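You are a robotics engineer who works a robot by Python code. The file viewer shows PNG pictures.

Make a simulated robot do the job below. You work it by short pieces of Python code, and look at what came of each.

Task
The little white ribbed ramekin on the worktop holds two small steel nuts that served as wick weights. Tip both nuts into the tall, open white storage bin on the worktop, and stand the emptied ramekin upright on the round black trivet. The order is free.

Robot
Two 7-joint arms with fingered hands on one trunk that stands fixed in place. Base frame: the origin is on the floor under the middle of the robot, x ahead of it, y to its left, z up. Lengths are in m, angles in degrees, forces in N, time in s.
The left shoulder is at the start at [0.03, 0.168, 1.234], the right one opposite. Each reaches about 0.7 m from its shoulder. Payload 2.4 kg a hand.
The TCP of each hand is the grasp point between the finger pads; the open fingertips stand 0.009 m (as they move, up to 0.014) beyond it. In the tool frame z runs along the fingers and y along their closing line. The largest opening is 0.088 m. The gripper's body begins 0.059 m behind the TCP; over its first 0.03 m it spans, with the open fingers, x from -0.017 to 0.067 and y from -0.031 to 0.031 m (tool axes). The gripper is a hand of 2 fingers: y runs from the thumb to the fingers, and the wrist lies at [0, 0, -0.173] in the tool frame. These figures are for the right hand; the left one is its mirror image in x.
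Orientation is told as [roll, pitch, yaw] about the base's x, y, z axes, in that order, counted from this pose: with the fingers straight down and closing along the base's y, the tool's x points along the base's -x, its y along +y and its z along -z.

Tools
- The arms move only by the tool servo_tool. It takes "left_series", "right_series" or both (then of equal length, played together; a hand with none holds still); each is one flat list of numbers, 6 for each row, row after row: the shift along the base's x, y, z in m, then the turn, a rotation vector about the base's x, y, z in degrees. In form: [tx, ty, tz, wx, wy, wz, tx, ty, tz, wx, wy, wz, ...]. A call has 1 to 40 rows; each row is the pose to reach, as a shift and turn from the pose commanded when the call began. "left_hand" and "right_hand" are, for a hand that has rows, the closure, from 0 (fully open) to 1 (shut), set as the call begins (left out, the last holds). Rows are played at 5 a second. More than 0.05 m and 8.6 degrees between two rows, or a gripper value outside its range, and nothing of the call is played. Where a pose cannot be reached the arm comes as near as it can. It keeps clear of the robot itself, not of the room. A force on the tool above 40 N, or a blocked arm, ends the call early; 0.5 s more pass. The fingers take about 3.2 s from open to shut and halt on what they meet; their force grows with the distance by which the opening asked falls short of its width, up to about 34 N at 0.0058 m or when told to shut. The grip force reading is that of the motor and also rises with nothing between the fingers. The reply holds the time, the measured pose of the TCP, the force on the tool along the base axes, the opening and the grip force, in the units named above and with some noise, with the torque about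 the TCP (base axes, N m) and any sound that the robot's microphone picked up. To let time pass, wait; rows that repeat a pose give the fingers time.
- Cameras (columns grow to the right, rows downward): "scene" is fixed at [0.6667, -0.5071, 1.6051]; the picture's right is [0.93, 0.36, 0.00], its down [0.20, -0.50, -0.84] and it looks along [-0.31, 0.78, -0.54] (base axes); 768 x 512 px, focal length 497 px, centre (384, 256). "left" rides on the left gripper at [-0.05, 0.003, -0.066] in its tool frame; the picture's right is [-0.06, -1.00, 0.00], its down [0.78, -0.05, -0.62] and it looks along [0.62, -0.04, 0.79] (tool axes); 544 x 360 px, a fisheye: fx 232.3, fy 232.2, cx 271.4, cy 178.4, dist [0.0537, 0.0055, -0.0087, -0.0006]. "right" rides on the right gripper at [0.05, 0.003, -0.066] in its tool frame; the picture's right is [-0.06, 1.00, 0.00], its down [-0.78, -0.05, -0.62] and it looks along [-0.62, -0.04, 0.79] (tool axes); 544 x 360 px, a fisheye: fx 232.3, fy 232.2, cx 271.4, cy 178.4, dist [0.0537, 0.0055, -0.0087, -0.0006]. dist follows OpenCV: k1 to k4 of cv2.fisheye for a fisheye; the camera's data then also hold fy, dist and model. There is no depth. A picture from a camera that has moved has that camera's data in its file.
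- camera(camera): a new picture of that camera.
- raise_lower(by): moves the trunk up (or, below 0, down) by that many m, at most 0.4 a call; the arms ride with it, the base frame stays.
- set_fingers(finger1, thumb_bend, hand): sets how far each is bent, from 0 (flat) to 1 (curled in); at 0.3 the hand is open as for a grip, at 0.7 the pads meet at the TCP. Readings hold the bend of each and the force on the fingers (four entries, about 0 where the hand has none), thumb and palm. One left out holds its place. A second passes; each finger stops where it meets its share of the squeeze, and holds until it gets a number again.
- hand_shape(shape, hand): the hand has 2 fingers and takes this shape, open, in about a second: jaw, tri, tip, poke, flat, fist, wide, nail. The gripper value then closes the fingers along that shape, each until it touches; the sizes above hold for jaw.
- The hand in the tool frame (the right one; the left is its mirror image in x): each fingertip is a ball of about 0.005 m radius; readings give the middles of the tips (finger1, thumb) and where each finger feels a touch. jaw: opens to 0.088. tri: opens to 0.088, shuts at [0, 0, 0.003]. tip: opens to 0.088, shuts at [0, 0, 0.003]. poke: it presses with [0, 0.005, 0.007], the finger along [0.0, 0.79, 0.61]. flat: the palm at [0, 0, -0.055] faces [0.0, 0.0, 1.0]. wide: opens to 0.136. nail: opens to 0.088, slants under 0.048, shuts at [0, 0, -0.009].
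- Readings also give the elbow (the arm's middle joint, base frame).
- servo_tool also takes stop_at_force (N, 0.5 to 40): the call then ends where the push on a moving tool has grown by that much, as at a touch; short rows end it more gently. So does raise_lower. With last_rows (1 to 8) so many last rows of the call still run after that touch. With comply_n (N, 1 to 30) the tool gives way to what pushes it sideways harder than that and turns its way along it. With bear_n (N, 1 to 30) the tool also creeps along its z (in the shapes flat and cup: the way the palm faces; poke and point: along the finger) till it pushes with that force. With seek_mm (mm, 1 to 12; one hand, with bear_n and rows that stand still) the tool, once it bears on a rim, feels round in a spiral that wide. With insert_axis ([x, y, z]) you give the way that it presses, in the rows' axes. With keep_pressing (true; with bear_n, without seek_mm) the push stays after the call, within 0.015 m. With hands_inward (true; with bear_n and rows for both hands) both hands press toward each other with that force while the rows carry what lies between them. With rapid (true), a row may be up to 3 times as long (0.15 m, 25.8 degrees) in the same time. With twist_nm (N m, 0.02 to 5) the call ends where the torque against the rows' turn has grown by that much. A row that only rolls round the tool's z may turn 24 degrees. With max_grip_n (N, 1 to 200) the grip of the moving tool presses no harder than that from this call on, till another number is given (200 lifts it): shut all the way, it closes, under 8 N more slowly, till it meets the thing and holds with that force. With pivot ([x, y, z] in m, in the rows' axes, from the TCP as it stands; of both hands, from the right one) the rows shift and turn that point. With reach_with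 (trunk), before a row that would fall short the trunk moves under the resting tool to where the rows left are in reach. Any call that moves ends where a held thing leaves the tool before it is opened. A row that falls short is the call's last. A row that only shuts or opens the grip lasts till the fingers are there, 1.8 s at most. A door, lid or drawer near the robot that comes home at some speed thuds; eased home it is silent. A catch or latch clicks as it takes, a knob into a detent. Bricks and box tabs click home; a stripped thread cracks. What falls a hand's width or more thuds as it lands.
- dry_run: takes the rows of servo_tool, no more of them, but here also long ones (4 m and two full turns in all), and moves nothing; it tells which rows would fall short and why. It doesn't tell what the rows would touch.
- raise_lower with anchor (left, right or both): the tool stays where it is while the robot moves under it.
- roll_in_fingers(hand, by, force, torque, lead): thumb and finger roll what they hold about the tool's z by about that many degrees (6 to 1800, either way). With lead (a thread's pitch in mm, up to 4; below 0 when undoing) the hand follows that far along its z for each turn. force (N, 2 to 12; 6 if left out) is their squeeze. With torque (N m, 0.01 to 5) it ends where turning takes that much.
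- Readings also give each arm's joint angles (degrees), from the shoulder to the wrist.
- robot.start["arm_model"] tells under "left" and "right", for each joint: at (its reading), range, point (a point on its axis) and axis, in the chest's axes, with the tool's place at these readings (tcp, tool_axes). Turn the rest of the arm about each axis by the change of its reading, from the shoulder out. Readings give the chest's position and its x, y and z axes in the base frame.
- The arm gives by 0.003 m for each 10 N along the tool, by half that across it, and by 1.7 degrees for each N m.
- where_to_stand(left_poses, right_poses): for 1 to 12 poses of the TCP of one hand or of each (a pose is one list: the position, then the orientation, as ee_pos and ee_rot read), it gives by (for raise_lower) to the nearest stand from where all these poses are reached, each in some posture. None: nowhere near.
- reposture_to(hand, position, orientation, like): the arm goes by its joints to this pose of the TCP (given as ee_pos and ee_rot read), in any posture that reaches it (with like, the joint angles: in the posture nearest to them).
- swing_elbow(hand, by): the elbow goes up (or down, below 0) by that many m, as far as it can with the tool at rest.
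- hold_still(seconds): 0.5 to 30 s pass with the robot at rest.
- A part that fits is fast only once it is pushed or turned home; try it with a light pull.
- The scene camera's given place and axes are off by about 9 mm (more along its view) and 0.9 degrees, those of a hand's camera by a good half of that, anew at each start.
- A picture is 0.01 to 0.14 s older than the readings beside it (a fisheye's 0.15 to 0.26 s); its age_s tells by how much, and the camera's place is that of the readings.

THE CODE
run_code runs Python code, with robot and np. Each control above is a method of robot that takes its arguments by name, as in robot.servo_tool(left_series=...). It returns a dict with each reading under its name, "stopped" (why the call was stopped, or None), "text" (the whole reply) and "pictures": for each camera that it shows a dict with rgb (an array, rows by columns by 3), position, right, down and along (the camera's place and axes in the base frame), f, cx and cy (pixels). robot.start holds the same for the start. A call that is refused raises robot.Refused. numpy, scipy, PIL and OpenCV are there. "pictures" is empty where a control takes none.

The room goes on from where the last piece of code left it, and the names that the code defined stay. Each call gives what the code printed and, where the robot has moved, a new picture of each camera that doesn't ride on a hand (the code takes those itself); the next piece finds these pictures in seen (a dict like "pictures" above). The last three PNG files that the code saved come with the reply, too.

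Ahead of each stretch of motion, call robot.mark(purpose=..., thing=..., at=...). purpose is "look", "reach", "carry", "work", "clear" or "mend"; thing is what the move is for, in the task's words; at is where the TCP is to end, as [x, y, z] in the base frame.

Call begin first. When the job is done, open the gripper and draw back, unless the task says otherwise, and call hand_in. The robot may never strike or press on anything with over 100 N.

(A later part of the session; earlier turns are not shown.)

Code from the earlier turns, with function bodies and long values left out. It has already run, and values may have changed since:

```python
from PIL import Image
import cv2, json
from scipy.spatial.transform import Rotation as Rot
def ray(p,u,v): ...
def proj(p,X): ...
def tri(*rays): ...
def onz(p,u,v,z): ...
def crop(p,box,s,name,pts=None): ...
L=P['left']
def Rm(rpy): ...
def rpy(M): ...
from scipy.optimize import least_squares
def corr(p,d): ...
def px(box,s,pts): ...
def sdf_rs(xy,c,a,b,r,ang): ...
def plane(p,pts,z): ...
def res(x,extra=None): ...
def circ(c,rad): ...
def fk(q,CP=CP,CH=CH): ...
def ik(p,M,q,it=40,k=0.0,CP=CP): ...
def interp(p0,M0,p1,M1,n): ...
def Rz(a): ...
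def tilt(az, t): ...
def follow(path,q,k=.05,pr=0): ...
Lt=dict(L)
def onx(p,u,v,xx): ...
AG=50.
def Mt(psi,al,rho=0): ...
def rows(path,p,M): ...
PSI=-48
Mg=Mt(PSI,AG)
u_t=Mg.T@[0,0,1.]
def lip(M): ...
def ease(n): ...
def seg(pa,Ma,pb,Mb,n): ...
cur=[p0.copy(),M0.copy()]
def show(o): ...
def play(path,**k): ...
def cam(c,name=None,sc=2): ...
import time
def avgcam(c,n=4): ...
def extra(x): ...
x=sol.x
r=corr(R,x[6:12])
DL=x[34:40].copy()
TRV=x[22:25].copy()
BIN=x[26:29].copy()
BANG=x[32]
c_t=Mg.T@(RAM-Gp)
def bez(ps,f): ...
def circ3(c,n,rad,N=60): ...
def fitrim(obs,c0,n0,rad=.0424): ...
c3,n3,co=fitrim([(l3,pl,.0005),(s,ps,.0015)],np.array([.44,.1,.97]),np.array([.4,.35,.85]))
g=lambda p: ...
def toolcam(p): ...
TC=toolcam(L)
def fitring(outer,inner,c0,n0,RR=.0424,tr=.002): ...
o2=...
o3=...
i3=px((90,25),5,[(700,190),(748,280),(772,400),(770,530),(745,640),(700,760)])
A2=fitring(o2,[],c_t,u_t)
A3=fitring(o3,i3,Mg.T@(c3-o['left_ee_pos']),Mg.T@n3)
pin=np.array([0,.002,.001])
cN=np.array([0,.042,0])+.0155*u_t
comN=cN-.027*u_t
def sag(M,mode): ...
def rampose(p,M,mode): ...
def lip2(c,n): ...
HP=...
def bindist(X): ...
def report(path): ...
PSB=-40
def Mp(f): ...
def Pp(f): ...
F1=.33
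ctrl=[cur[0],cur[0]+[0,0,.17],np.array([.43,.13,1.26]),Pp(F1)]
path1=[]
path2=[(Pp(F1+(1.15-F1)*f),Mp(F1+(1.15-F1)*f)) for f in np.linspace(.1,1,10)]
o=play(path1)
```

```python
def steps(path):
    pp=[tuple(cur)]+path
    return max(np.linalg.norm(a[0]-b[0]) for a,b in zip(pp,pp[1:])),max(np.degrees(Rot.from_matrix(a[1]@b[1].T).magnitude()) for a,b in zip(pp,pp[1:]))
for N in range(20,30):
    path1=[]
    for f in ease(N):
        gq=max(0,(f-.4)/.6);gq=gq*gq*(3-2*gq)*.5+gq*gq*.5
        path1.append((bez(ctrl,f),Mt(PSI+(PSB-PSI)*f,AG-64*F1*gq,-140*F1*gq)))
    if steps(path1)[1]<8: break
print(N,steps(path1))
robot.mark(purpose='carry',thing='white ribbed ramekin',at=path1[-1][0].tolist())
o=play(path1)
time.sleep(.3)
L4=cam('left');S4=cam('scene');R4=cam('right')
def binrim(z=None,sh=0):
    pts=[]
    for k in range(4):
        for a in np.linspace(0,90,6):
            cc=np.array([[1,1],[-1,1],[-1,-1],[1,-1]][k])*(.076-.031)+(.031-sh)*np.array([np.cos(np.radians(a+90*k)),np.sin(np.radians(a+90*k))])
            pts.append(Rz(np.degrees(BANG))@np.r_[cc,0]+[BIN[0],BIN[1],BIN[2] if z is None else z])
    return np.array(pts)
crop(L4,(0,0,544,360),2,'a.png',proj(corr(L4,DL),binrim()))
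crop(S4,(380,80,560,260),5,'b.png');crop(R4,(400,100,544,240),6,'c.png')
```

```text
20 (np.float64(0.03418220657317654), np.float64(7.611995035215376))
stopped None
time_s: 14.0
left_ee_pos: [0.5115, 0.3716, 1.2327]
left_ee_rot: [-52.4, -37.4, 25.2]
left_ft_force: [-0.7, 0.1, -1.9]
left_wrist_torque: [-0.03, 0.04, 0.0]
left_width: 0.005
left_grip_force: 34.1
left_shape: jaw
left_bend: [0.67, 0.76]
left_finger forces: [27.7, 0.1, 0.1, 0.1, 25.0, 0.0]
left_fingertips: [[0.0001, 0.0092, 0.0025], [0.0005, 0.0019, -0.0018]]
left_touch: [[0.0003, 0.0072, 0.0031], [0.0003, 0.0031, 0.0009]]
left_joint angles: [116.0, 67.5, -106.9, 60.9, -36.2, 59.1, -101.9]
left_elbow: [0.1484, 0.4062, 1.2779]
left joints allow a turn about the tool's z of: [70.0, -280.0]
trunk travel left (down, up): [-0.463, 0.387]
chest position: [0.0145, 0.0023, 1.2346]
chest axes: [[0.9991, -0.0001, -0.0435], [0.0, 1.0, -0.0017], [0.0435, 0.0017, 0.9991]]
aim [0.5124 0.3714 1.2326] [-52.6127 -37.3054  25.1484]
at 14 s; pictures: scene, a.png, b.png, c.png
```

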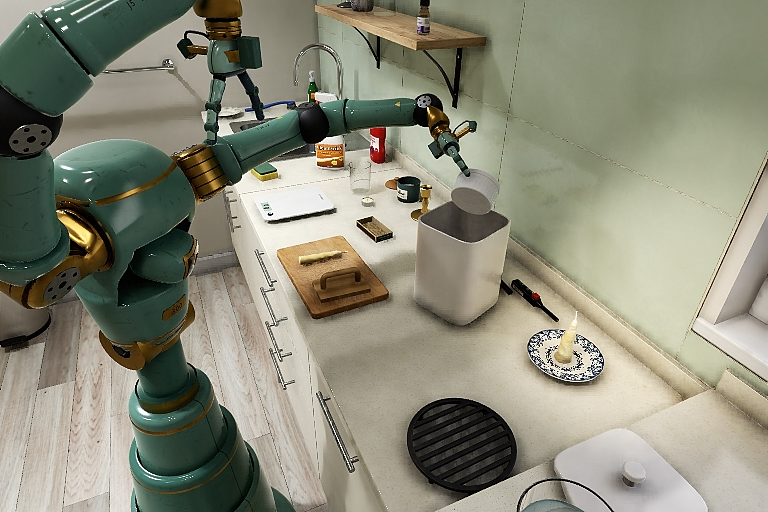

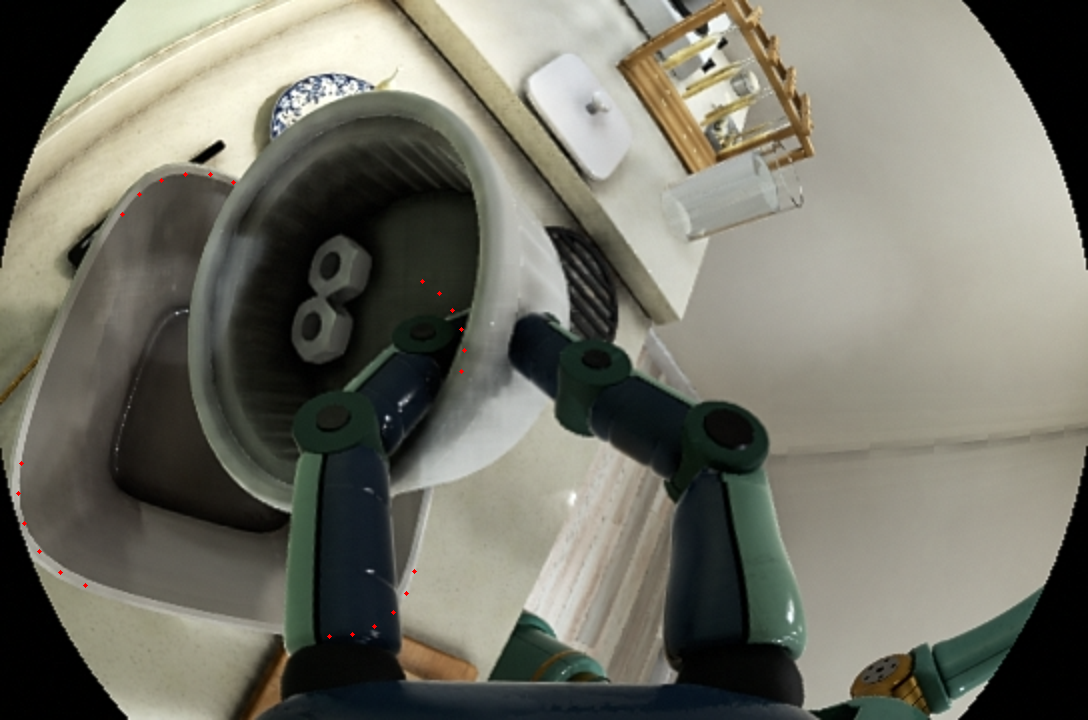

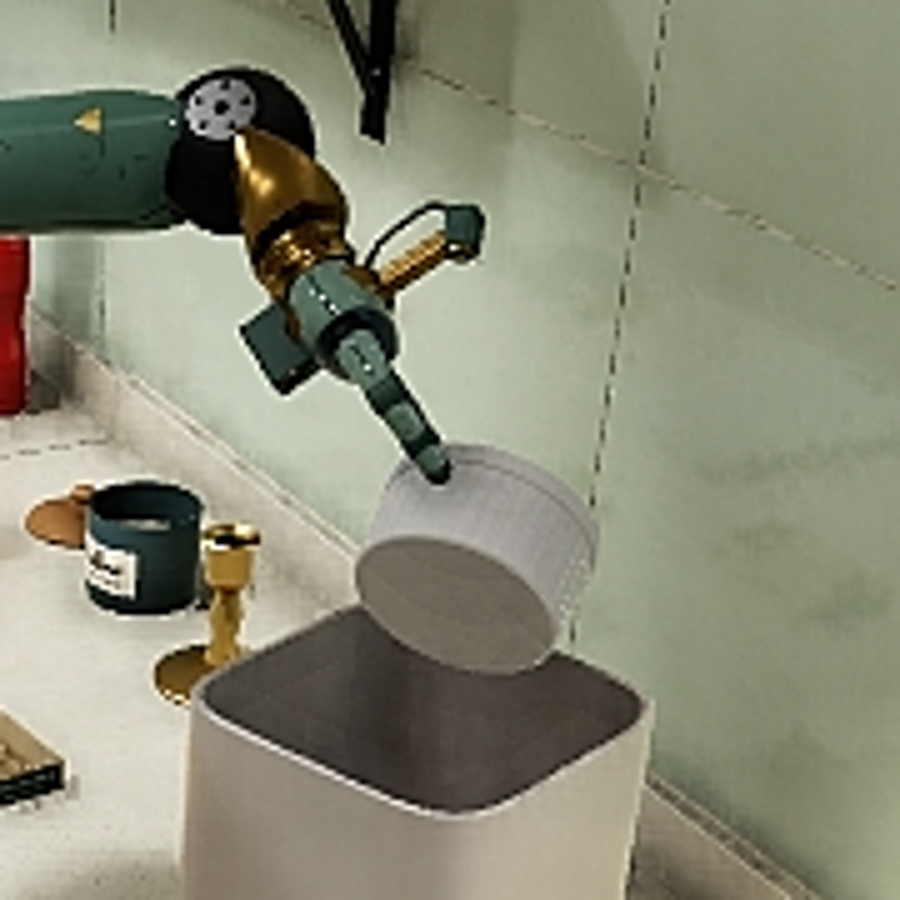

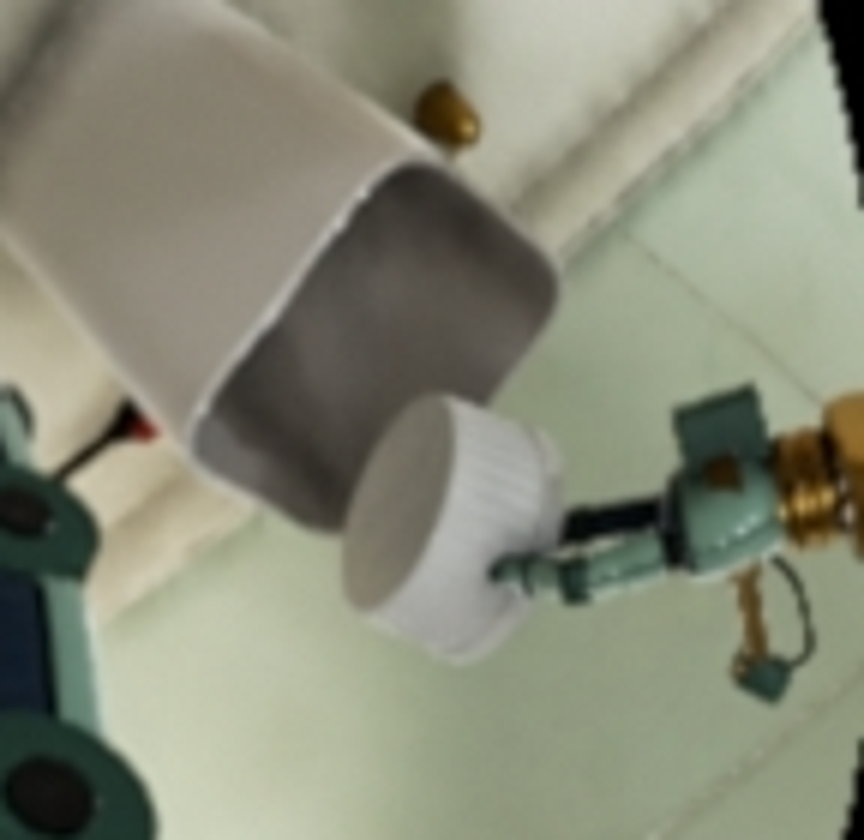

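```python
L4=cam('left');crop(L4,(85,35,305,270),5,'b.png',proj(TC,circ3(A3[0],A3[1],.0424)))
```

```text
at 14 s; pictures: b.png
```

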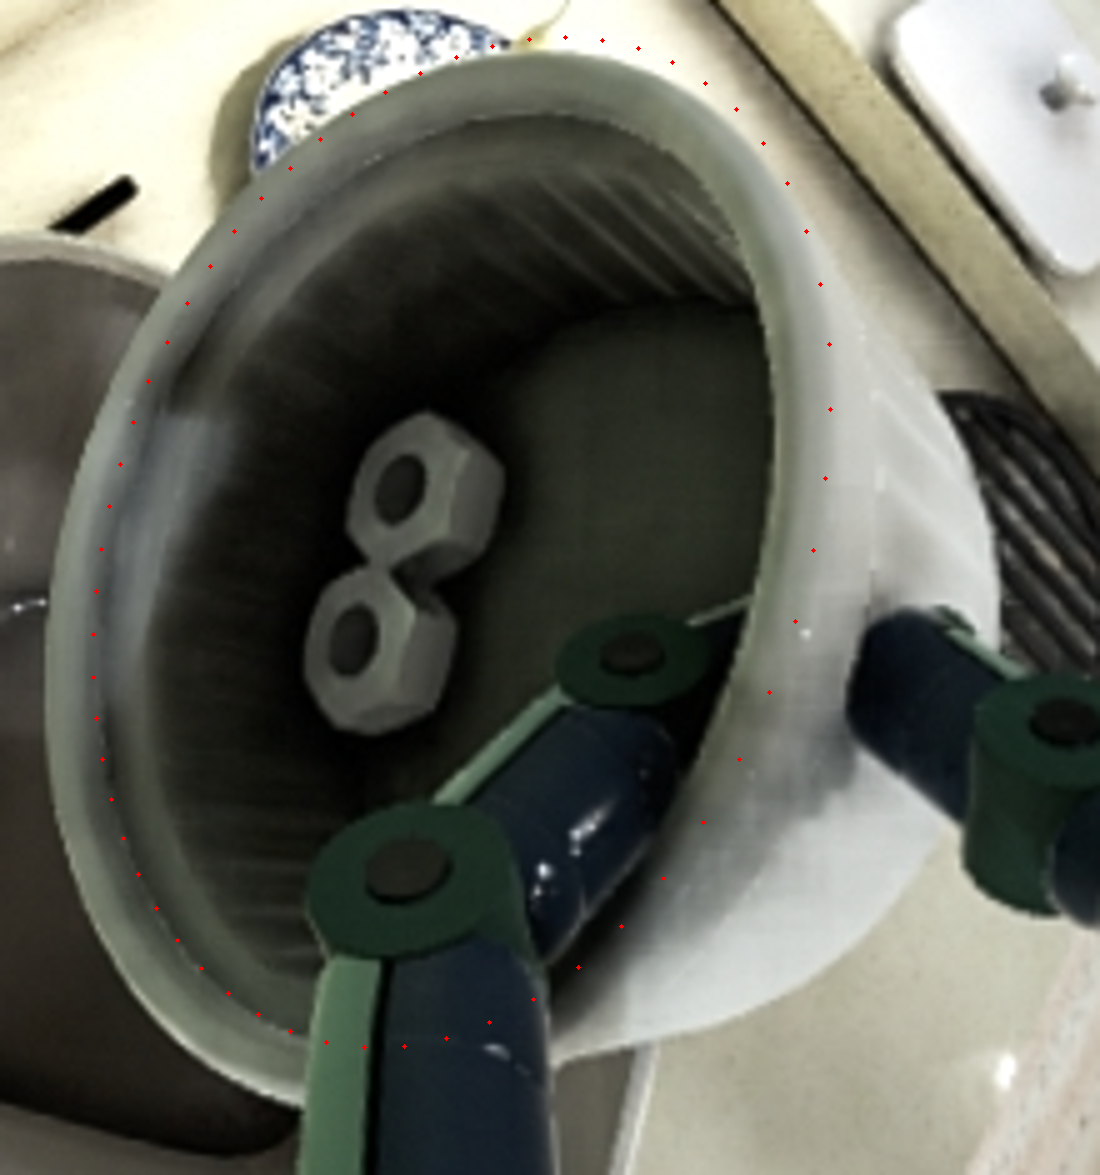

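```python
o4=px((85,35),5,[(46,670),(60,530),(110,385),(180,265),(290,150),(410,80),(540,49),(650,70),(735,125),(290,1107),(200,1060),(120,965),(62,820)])
i4=px((85,35),5,[(700,180),(745,265),(772,380),(772,500),(750,610),(705,735)])
A4=fitring(o4,i4,A3[0],A3[1]);print(A4,cur[1]@A4[1])
for t in o['left_fingertips']:
    X=np.array(t)-A4[0];print('  ',X@A4[1],np.linalg.norm(X-A4[1]*(X@A4[1])))
AA=A4
def rampose(p,M,mode):
    if mode=='fixed': return p+M@AA[0],M@AA[1]
    Q=sag(M,mode);return p+M@(pin+Q@cN),M@Q@u_t
def Pp(f): return BIN+np.array([0.004,np.interp(f,[.33,.82,1.2],[-.033,.018,.022]),np.interp(f,[.33,.82,1.2],[.118,.113,.13])])
F2=.82
path2=[(Pp(F1+(F2-F1)*f),Mp(F1+(F2-F1)*f)) for f in ease(17)]
report(path2);print(steps(path2));print(robot.dry_run(left_series=rows(path2,*cur))['text'])
```

```text
(array([-0.0051,  0.0494,  0.0087]), array([-0.6549,  0.3815, -0.6524]), np.float64(4.751050236620792)) [0.1018 0.8763 0.4709]
   -0.014729724067312808 0.038227610008382436
   -0.014971142341980725 0.046580093217729046
[0.512 0.372 1.233] hand 0.109 | th 63 az 84 clr 0.027 lip [0.024 0.02  0.049] | th 53 az 91 clr 0.031 lip [0.01  0.031 0.06 ]
[0.512 0.373 1.232] hand 0.108 | th 64 az 84 clr 0.026 lip [0.023 0.02  0.047] | th 54 az 91 clr 0.030 lip [0.009 0.031 0.058]
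[0.512 0.376 1.232] hand 0.107 | th 67 az 86 clr 0.025 lip [0.021 0.018 0.044] | th 56 az 92 clr 0.029 lip [0.007 0.031 0.056]
[0.512 0.379 1.232] hand 0.105 | th 71 az 87 clr 0.024 lip [0.019 0.017 0.04 ] | th 58 az 94 clr 0.028 lip [0.005 0.032 0.053]
[0.512 0.382 1.232] hand 0.102 | th 76 az 89 clr 0.024 lip [0.017 0.014 0.036] | th 61 az 95 clr 0.026 lip [0.004 0.032 0.05 ]
[0.512 0.386 1.231] hand 0.099 | th 82 az 90 clr 0.024 lip [0.015 0.011 0.033] | th 65 az 96 clr 0.025 lip [0.002 0.031 0.046]
[0.512 0.39  1.231] hand 0.097 | th 87 az 92 clr 0.025 lip [0.013 0.007 0.029] | th 68 az 97 clr 0.024 lip [0.    0.031 0.043]
[0.512 0.395 1.23 ] hand 0.094 | th 93 az 94 clr 0.023 lip [0.012 0.002 0.027] | th 72 az 98 clr 0.024 lip [-0.001  0.03   0.039]
[0.512 0.399 1.23 ] hand 0.092 | th 100 az 95 clr 0.022 lip [ 0.01  -0.003  0.026] | th 76 az 99 clr 0.024 lip [-0.002  0.029  0.036]
[0.512 0.404 1.229] hand 0.091 | th 106 az 97 clr 0.021 lip [ 0.01  -0.008  0.025] | th 80 az 100 clr 0.024 lip [-0.003  0.028  0.034]
[0.512 0.408 1.229] hand 0.086 | th 111 az 98 clr 0.022 lip [ 0.009 -0.013  0.026] | th 84 az 100 clr 0.025 lip [-0.004  0.026  0.032]
[0.512 0.412 1.229] hand 0.082 | th 117 az 100 clr 0.024 lip [ 0.009 -0.017  0.027] | th 87 az 101 clr 0.026 lip [-0.004  0.025  0.03 ]
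[0.512 0.415 1.228] hand 0.078 | th 121 az 102 clr 0.026 lip [ 0.009 -0.021  0.029] | th 90 az 101 clr 0.025 lip [-0.005  0.024  0.029]
[0.512 0.418 1.228] hand 0.076 | th 125 az 103 clr 0.028 lip [ 0.009 -0.023  0.032] | th 93 az 101 clr 0.025 lip [-0.005  0.023  0.029]
[0.512 0.42  1.228] hand 0.072 | th 128 az 104 clr 0.030 lip [ 0.009 -0.025  0.033] | th 95 az 101 clr 0.024 lip [-0.005  0.022  0.028]
[0.512 0.422 1.228] hand 0.069 | th 130 az 105 clr 0.032 lip [ 0.009 -0.026  0.035] | th 96 az 101 clr 0.024 lip [-0.005  0.022  0.028]
[0.512 0.422 1.228] hand 0.067 | th 130 az 105 clr 0.032 lip [ 0.009 -0.027  0.035] | th 96 az 101 clr 0.024 lip [-0.005  0.021  0.028]
(np.float64(0.004516359383930864), np.float64(6.647217557057973))
every row is in reach
left fingertips at the last pose, as now bent (base frame): [[0.512, 0.419, 1.22], [0.511, 0.424, 1.226]]
at 14 s; pictures: scene
```

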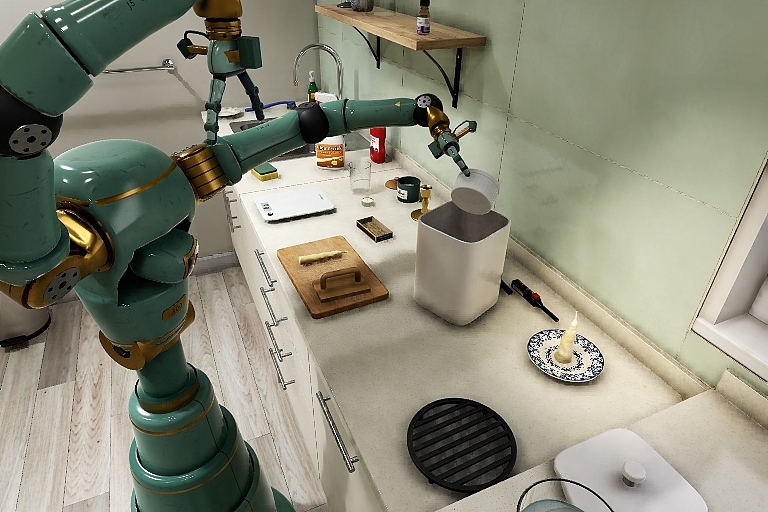

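```python
def Pp(f): return BIN+np.array([np.interp(f,[.33,.82],[.004,-.003]),np.interp(f,[.33,.82,1.2],[-.033,.014,.02]),np.interp(f,[.33,.82,1.2],[.118,.113,.13])])
path2=[(Pp(F1+(F2-F1)*f),Mp(F1+(F2-F1)*f)) for f in ease(17)]
robot.mark(purpose='work',thing='two steel nuts, tipped from the ramekin into the white storage bin',at=path2[-1][0].tolist())
o=play(path2)
time.sleep(.4)
L5=cam('left','a.png');S5=cam('scene');R5=cam('right')
crop(S5,(380,80,560,260),5,'b.png');crop(R5,(400,100,544,240),6,'c.png')
```

```text
stopped None
time_s: 17.6
left_ee_pos: [0.5051, 0.4209, 1.226]
left_ee_rot: [-92.5, 24.8, 49.3]
left_ft_force: [0.4, 0.0, -1.2]
left_wrist_torque: [0.05, 0.0, -0.03]
left_width: 0.0048
left_grip_force: 34.0
left_shape: jaw
left_bend: [0.67, 0.77]
left_finger forces: [27.8, 0.1, 0.0, 0.0, 25.2, 0.0]
left_fingertips: [[0.0001, 0.0092, 0.0025], [0.0005, 0.0019, -0.0018]]
left_touch: [[0.0003, 0.0077, 0.0033], [-0.0002, 0.0038, -0.0006]]
left_joint angles: [96.9, 70.6, -101.0, 50.0, 10.5, 60.8, -71.5]
left_elbow: [0.1465, 0.415, 1.2381]
left joints allow a turn about the tool's z of: [110.0, -250.0]
trunk travel left (down, up): [-0.463, 0.387]
chest position: [0.0137, 0.0026, 1.2347]
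chest axes: [[0.9991, -0.0001, -0.0432], [0.0, 1.0, -0.0019], [0.0432, 0.0019, 0.9991]]
heard: thud, thud
aim [0.5054 0.4184 1.2276] [-92.7316  24.7752  48.8546]
at 18 s; pictures: scene, a.png, b.png, c.png
```

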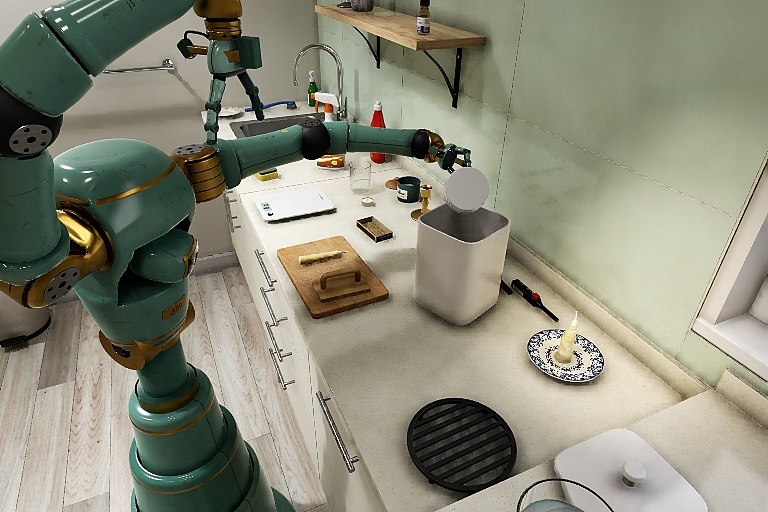

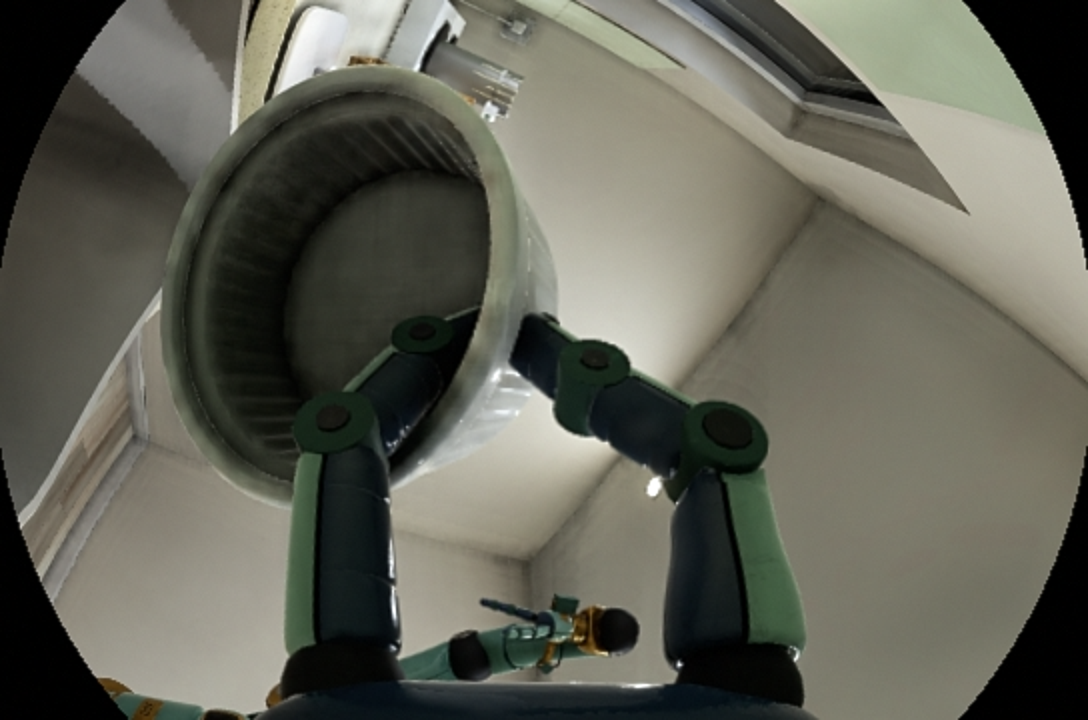

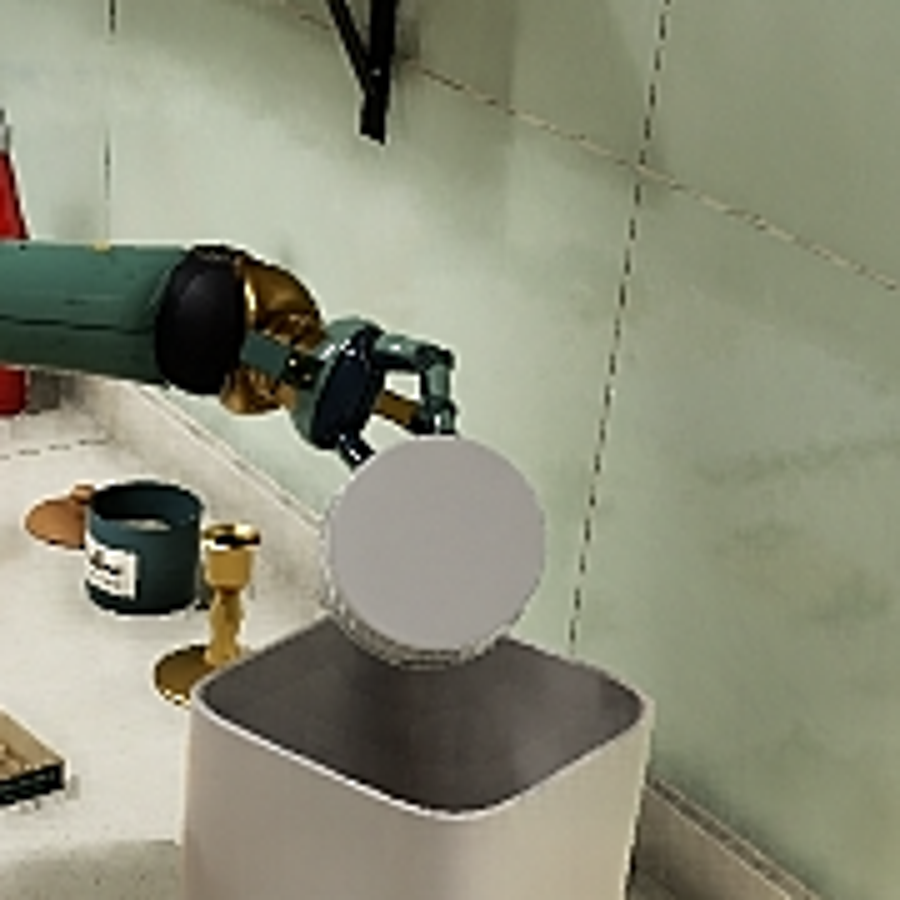

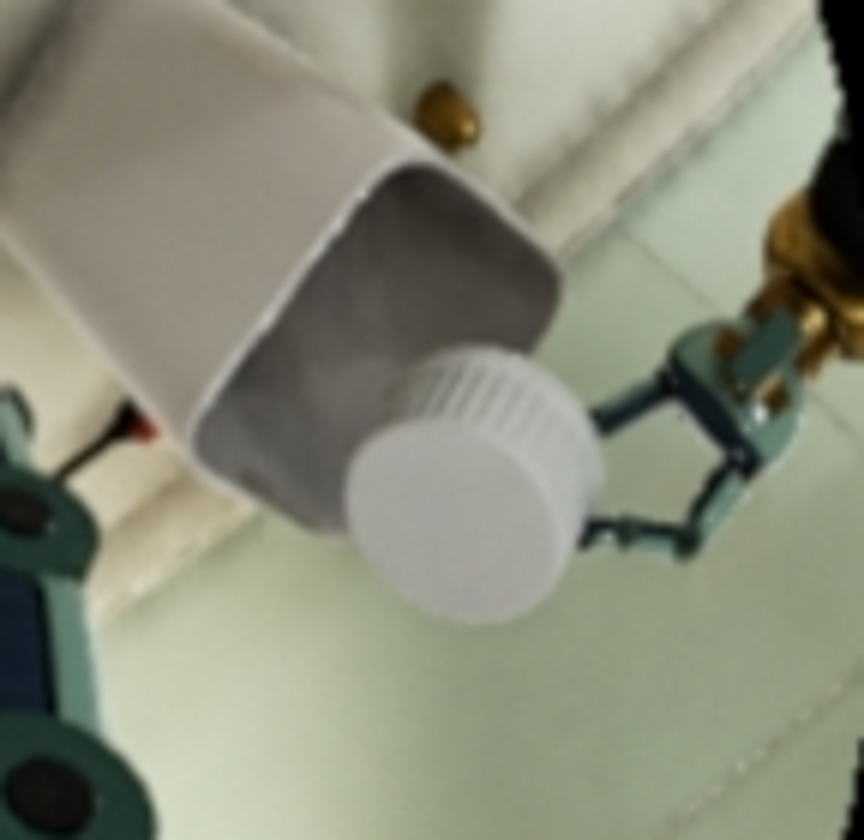

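```python
fl=binrim(.905,.012)
ims=[]
for pp,f in [((.535,.335,1.233),.33),((.545,.315,1.23),.33),((.545,.315,1.23),.4),((.545,.315,1.23),.25)]:
    M=Mp(f);a=L4['rgb'].copy()
    for X,col in ((fl,(255,0,0)),(binrim(),(0,0,255))):
        for u,v in proj(TC,(X-np.array(pp))@M): cv2.circle(a,(int(u),int(v)),2,col,-1)
    ims.append(a)
Image.fromarray(np.vstack([np.hstack(ims[:2]),np.hstack(ims[2:])])).save('a.png')
```

```text
at 18 s; pictures: a.png
```

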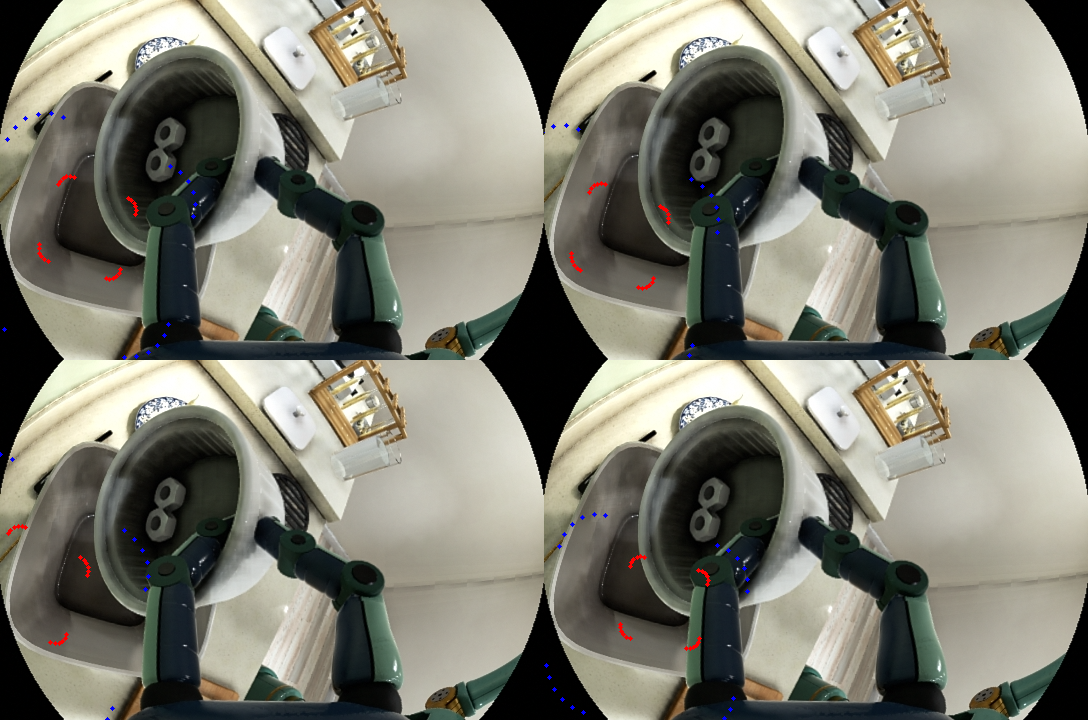

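```python
W=np.array([.54,.322,1.232]);F3=.385
path3=[(cur[0]+(W-cur[0])*f,Mp(F2+(F3-F2)*f)) for f in ease(13)]
print(steps(path3))
robot.mark(purpose='carry',thing='emptied ramekin, to the round black trivet',at=[.585,-.005,.95])
o=play(path3)
time.sleep(.3)
L6=cam('left','a.png')
q=dict(L6);q['rgb']=(255*(L6['rgb']/255.)**.6).astype(np.uint8);crop(q,(0,150,140,310),6,'b.png')
```

```text
(np.float64(0.011806104591553802), np.float64(7.710283727917762))
stopped None
time_s: 20.6
left_ee_pos: [0.5402, 0.3254, 1.2322]
left_ee_rot: [-59.6, -32.1, 32.8]
left_ft_force: [-0.1, 0.0, -2.0]
left_wrist_torque: [-0.02, 0.0, 0.04]
left_width: 0.0048
left_grip_force: 34.0
left_shape: jaw
left_bend: [0.67, 0.77]
left_finger forces: [27.7, 0.0, 0.0, 0.0, 25.1, 0.1]
left_fingertips: [[0.0001, 0.0092, 0.0025], [0.0005, 0.0019, -0.0018]]
left_touch: [[0.0005, 0.0076, 0.0031], [0.0006, 0.0038, 0.0011]]
left_joint angles: [115.6, 63.1, -110.1, 65.0, -31.5, 48.8, -93.2]
left_elbow: [0.1681, 0.3988, 1.2832]
left joints allow a turn about the tool's z of: [80.0, -280.0]
trunk travel left (down, up): [-0.463, 0.387]
chest position: [0.0137, 0.0028, 1.2344]
chest axes: [[0.999, -0.0001, -0.0437], [0.0, 1.0, -0.0016], [0.0437, 0.0016, 0.999]]
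aim [0.54  0.322 1.232] [-59.6034 -32.169   32.6551]
at 21 s; pictures: scene, a.png, b.png
```

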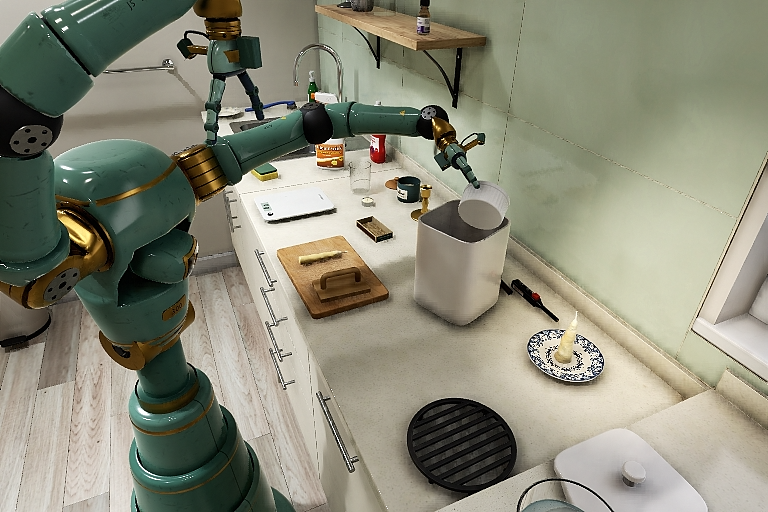

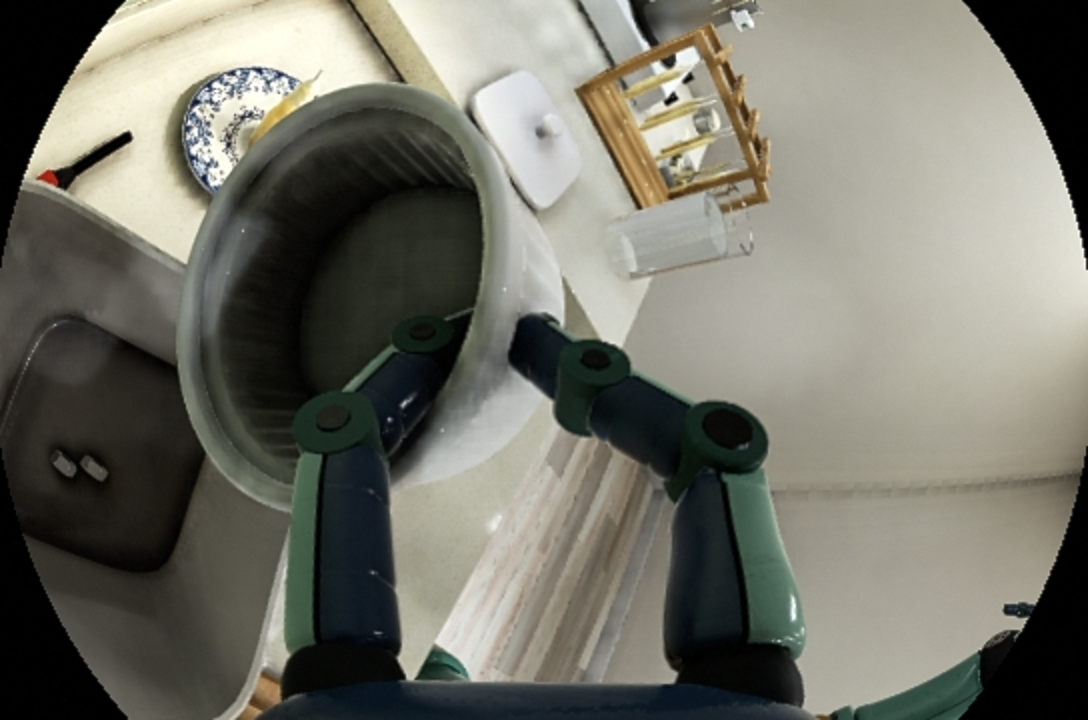

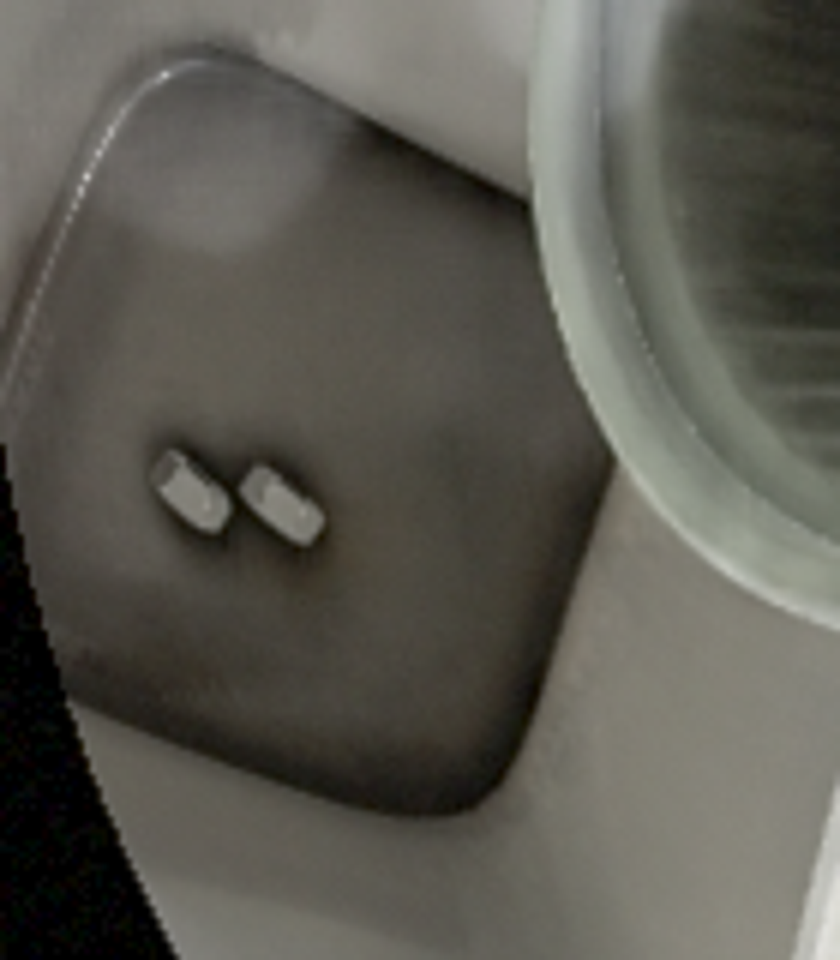

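```python
def level(M,nt):
    n=M@nt;w=np.cross(n,[0,0,1.]);return Rot.from_rotvec(w/np.linalg.norm(w)*np.arccos(n[2])).as_matrix()@M
nt=(A3[1]+A4[1]);nt/=np.linalg.norm(nt);ct=(A3[0]+A4[0])/2
Mq=level(Mt(-52,AG),nt)
Pq=TRV+[0,0,.044+.025]-Mq@ct
print(Pq,rpy(Mq),Mq[:,2])
print('glass',tri(ray(corr(L6,DL),622/2,250/2),ray(r,450/2,412/2)),tri(ray(corr(L6,DL),735/2,222/2),ray(r,430/2,500/2)))
w=Rot.from_matrix(Mq@cur[1].T).as_rotvec();print(np.degrees(np.linalg.norm(w)))
ctrl=[cur[0],np.array([.56,.17,1.235]),Pq+[0,0.01,.15],Pq]
for N in range(16,30):
    path4=[(bez(ctrl,f),Rot.from_rotvec(w*(1-(1-f)**1.3)).as_matrix()@cur[1]) for f in ease(N)]
    if steps(path4)[1]<8 and steps(path4)[0]<.042: break
print(N,steps(path4));report(path4)
q=np.array(o['left_joint angles'])
for p,M in path4:
    q,e,pts=ik(p,M,q,15);print(q.round(0),round(bindist(np.linspace(pts[3],pts[5],10))-.05,3))
print(robot.dry_run(left_series=rows(path4+[(Pq-[0,0,.035],Mq)],*cur))['text'])
```

```text
[ 0.571  -0.0003  0.9693] [ 30.9769 -40.1929 -72.2391] [ 0.6589 -0.3699 -0.6549]
glass (array([ 0.7546, -0.2127,  0.9596]), [np.float64(0.0038469130588678143), np.float64(0.003846913058867989)]) (array([ 0.7511, -0.214 ,  1.1357]), [np.float64(0.0010869167638404265), np.float64(0.0010869167638404408)])
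81.0105845073213
17 (np.float64(0.04060253228495612), np.float64(7.80172067839849))
[0.541 0.317 1.232] hand 0.107 | th 69 az 86 clr 0.025 lip [ 0.049 -0.041  0.043] | th 57 az 93 clr 0.029 lip [ 0.035 -0.028  0.055]
[0.542 0.305 1.232] hand 0.106 | th 66 az 85 clr 0.026 lip [ 0.052 -0.051  0.045] | th 55 az 92 clr 0.029 lip [ 0.038 -0.039  0.057]
[0.545 0.284 1.23 ] hand 0.106 | th 62 az 84 clr 0.031 lip [ 0.058 -0.068  0.047] | th 53 az 91 clr 0.029 lip [ 0.043 -0.057  0.058]
[0.548 0.258 1.227] hand 0.106 | th 57 az 82 clr 0.043 lip [ 0.065 -0.089  0.049] | th 50 az 89 clr 0.037 lip [ 0.049 -0.08   0.058]
[0.551 0.227 1.219] hand 0.107 | th 52 az 80 clr 0.056 lip [ 0.073 -0.116  0.048] | th 46 az 87 clr 0.055 lip [ 0.056 -0.108  0.055]
[0.555 0.193 1.207] hand 0.113 | th 45 az 78 clr 0.073 lip [ 0.081 -0.146  0.045] | th 42 az 86 clr 0.069 lip [ 0.064 -0.14   0.049]
[0.558 0.158 1.191] hand 0.125 | th 38 az 76 clr 0.097 lip [ 0.09  -0.178  0.038] | th 37 az 84 clr 0.091 lip [ 0.072 -0.173  0.039]
[0.562 0.124 1.17 ] hand 0.141 | th 32 az 74 clr 0.125 lip [ 0.098 -0.211  0.026] | th 32 az 82 clr 0.118 lip [ 0.08  -0.206  0.025]
[0.564 0.092 1.145] hand 0.155 | th 25 az 72 clr 0.154 lip [ 0.105 -0.243  0.011] | th 28 az 80 clr 0.147 lip [ 0.087 -0.237  0.007]
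[0.567 0.064 1.117] hand 0.170 | th 19 az 70 clr 0.182 lip [ 0.11  -0.272 -0.008] | th 23 az 78 clr 0.175 lip [ 0.094 -0.266 -0.014]
[0.568 0.041 1.087] hand 0.183 | th 13 az 68 clr 0.207 lip [ 0.115 -0.296 -0.029] | th 19 az 76 clr 0.199 lip [ 0.099 -0.289 -0.038]
[0.57  0.024 1.058] hand 0.193 | th 8 az 67 clr 0.226 lip [ 0.118 -0.316 -0.052] | th 15 az 75 clr 0.218 lip [ 0.103 -0.308 -0.062]
[0.57  0.012 1.03 ] hand 0.200 | th 5 az 65 clr 0.240 lip [ 0.121 -0.33  -0.075] | th 12 az 74 clr 0.232 lip [ 0.106 -0.322 -0.085]
[0.571 0.005 1.006] hand 0.205 | th 2 az 62 clr 0.248 lip [ 0.123 -0.34  -0.095] | th 10 az 73 clr 0.240 lip [ 0.108 -0.33  -0.106]
[0.571 0.002 0.986] hand 0.209 | th 0 az 29 clr 0.253 lip [ 0.141 -0.361 -0.112] | th 8 az 73 clr 0.245 lip [ 0.11  -0.335 -0.124]
[0.571 0.    0.974] hand 0.211 | th 1 az -105 clr 0.255 lip [ 0.094 -0.422 -0.124] | th 7 az 72 clr 0.247 lip [ 0.11  -0.337 -0.135]
[ 0.571 -0.     0.969] hand 0.211 | th 1 az -107 clr 0.255 lip [ 0.093 -0.422 -0.129] | th 7 az 72 clr 0.247 lip [ 0.11  -0.337 -0.139]
[ 114.   62. -110.   64.  -31.   49.  -95.] 0.142
[ 115.   61. -110.   66.  -33.   47.  -95.] 0.143
[ 116.   60. -111.   69.  -35.   45.  -95.] 0.144
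[ 117.   58. -112.   73.  -39.   41.  -95.] 0.144
[ 117.   55. -114.   76.  -43.   37.  -95.] 0.144
[ 118.   52. -117.   80.  -48.   33.  -95.] 0.143
[ 118.   47. -120.   82.  -54.   28.  -93.] 0.145
[ 119.   41. -125.   83.  -60.   23.  -90.] 0.149
[ 119.   34. -130.   84.  -66.   17.  -86.] 0.155
[ 119.   25. -138.   83.  -72.   10.  -80.] 0.163
[ 121.   13. -147.   81.  -75.   -0.  -71.] 0.192
[ 119.    6. -147.   80.  -46.   -5.  -98.] 0.226
[ 115.    3. -147.   77.  -27.   -7. -120.] 0.231
[ 110.    2. -147.   73.  -12.   -8. -139.] 0.225
[ 105.    2. -147.   70.   -1.   -9. -155.] 0.215
[ 102.    3. -147.   68.    7.   -9. -167.] 0.205
[ 101.    3. -147.   67.   11.   -9. -172.] 0.2
every row is in reach
left fingertips at the last pose, as now bent (base frame): [[0.579, 0.006, 0.936], [0.571, 0.003, 0.936]]
at 21 s; pictures: scene
```

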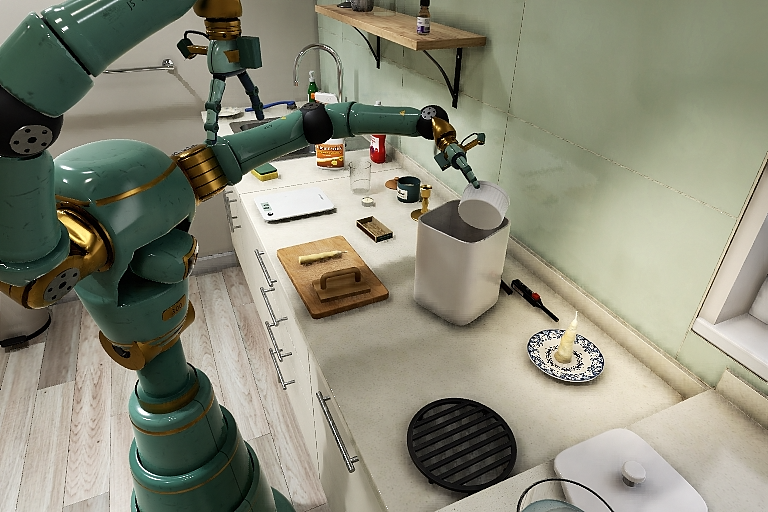

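```python
def mk4(ps):
    Mq=level(Mt(ps,AG),nt);Pq=TRV+[0,0,.044+.025]-Mq@ct
    w=Rot.from_matrix(Mq@cur[1].T).as_rotvec()
    ctrl=[cur[0],np.array([.56,.17,1.235]),Pq+[0,0.01,.15],Pq]
    for N in range(17,30):
        path4=[(bez(ctrl,f),Rot.from_rotvec(w*(1-(1-f)**1.3)).as_matrix()@cur[1]) for f in ease(N)]
        if steps(path4)[1]<8 and steps(path4)[0]<.042: break
    return path4
for ps in [-65,-72,-80]:
    path4=mk4(ps);q=np.array(o['left_joint angles']);print(ps,len(path4))
    for i,(p,M) in enumerate(path4):
        q,e,pts=ik(p,M,q,15)
        if i%4==0: print(q.round(0),round(e,4),round(bindist(np.linspace(pts[3],pts[5],10))-.05,3),round(bindist(p+HP@M.T),3))
    print(robot.dry_run(left_series=rows(path4+[(p-[0,0,.035],M)],*cur))['text'])
report(mk4(-72)[:6])
```

```text
-65 19
[ 114.   62. -110.   64.  -31.   49.  -95.] 0.0 0.142 0.106
[ 115.   57. -110.   73.  -38.   41. -101.] 0.0 0.14 0.104
[ 111.   44. -115.   80.  -51.   28. -109.] 0.0 0.132 0.126
[ 104.   27. -124.   76.  -65.   15. -114.] 0.0 0.145 0.154
[  93.   17. -127.   65.  -72.    8. -120.] 0.0 0.149 0.168
every row is in reach
left fingertips at the last pose, as now bent (base frame): [[0.577, 0.014, 0.936], [0.569, 0.013, 0.936]]
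-72 19
[ 114.   62. -110.   63.  -31.   49.  -95.] 0.0 0.142 0.106
[ 113.   57. -109.   72.  -36.   43. -104.] 0.0 0.137 0.102
[ 108.   45. -110.   77.  -46.   32. -119.] 0.0 0.123 0.117
[  97.   30. -113.   72.  -58.   22. -134.] 0.0 0.127 0.135
[  85.   22. -111.   61.  -62.   19. -148.] 0.0 0.129 0.147
every row is in reach
left fingertips at the last pose, as now bent (base frame): [[0.576, 0.018, 0.936], [0.568, 0.018, 0.936]]
-80 20
[ 114.   62. -110.   63.  -31.   49.  -95.] 0.0 0.142 0.106
[ 112.   58. -108.   70.  -34.   44. -106.] 0.0 0.136 0.1
[ 105.   47. -105.   74.  -40.   37. -126.] 0.0 0.116 0.107
[  94.   33. -104.   69.  -49.   31. -148.] 0.0 0.109 0.115
[  82.   23. -102.   57.  -53.   30. -167.] 0.0 0.117 0.123
every row is in reach
left fingertips at the last pose, as now bent (base frame): [[0.576, 0.023, 0.936], [0.568, 0.025, 0.936]]
[0.54  0.318 1.232] hand 0.106 | th 69 az 86 clr 0.025 lip [ 0.049 -0.041  0.043] | th 57 az 93 clr 0.029 lip [ 0.035 -0.027  0.055]
[0.542 0.308 1.232] hand 0.106 | th 67 az 85 clr 0.025 lip [ 0.052 -0.049  0.044] | th 56 az 92 clr 0.029 lip [ 0.038 -0.036  0.056]
[0.544 0.292 1.231] hand 0.104 | th 64 az 83 clr 0.030 lip [ 0.058 -0.063  0.047] | th 54 az 90 clr 0.029 lip [ 0.043 -0.051  0.057]
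[0.546 0.27  1.229] hand 0.103 | th 60 az 81 clr 0.038 lip [ 0.065 -0.081  0.048] | th 51 az 88 clr 0.032 lip [ 0.049 -0.07   0.058]
[0.549 0.245 1.224] hand 0.102 | th 55 az 78 clr 0.052 lip [ 0.072 -0.103  0.049] | th 48 az 86 clr 0.044 lip [ 0.056 -0.093  0.057]
[0.552 0.217 1.215] hand 0.102 | th 50 az 76 clr 0.064 lip [ 0.081 -0.128  0.048] | th 45 az 84 clr 0.060 lip [ 0.064 -0.119  0.053]
at 21 s; pictures: scene
```

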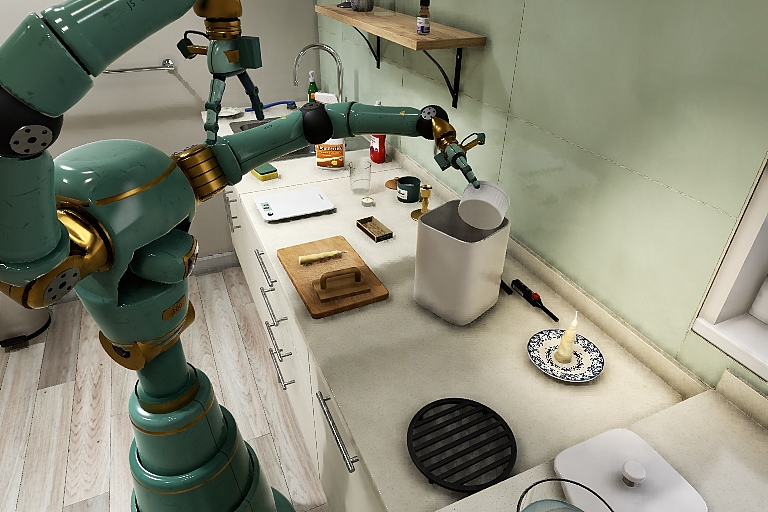

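```python
path4=mk4(-72)
robot.mark(purpose='carry',thing='emptied ramekin, to the round black trivet',at=(path4[-1][0]-[0,0,.025]).tolist())
o=play(path4)
time.sleep(.3)
L7=cam('left');S7=cam('scene');l7=corr(L7,DL)
crop(L7,(0,0,544,360),2,'a.png',proj(l7,circ(TRV,x[25])))
crop(L7,(85,25,305,260),5,'b.png');crop(S7,(390,340,540,500),7,'c.png')
```

```text
stopped None
time_s: 25.5
left_ee_pos: [0.5665, 0.0166, 0.9695]
left_ee_rot: [31.1, -40.3, -92.0]
left_ft_force: [-0.5, 0.3, -2.9]
left_wrist_torque: [-0.01, 0.09, -0.03]
left_width: 0.0047
left_grip_force: 33.9
left_shape: jaw
left_bend: [0.67, 0.77]
left_finger forces: [28.2, 0.0, 0.0, 0.0, 27.5, 0.0]
left_fingertips: [[0.0001, 0.0092, 0.0025], [0.0002, 0.0016, -0.0005]]
left_touch: [[0.0003, 0.0083, 0.0029], [0.0009, 0.003, 0.002]]
left_joint angles: [83.9, 21.8, -110.5, 62.2, -65.0, 17.5, -146.8]
left_elbow: [0.2836, 0.2457, 1.1874]
left joints allow a turn about the tool's z of: [30.0, -360.0]
trunk travel left (down, up): [-0.463, 0.387]
chest position: [0.0153, -0.0005, 1.2349]
chest axes: [[0.999, 0.0, -0.044], [0.0, 1.0, -0.0003], [0.044, 0.0003, 0.999]]
aim [0.5668 0.0155 0.9693] [ 30.9769 -40.1929 -92.2391]
at 26 s; pictures: scene, a.png, b.png, c.png
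```

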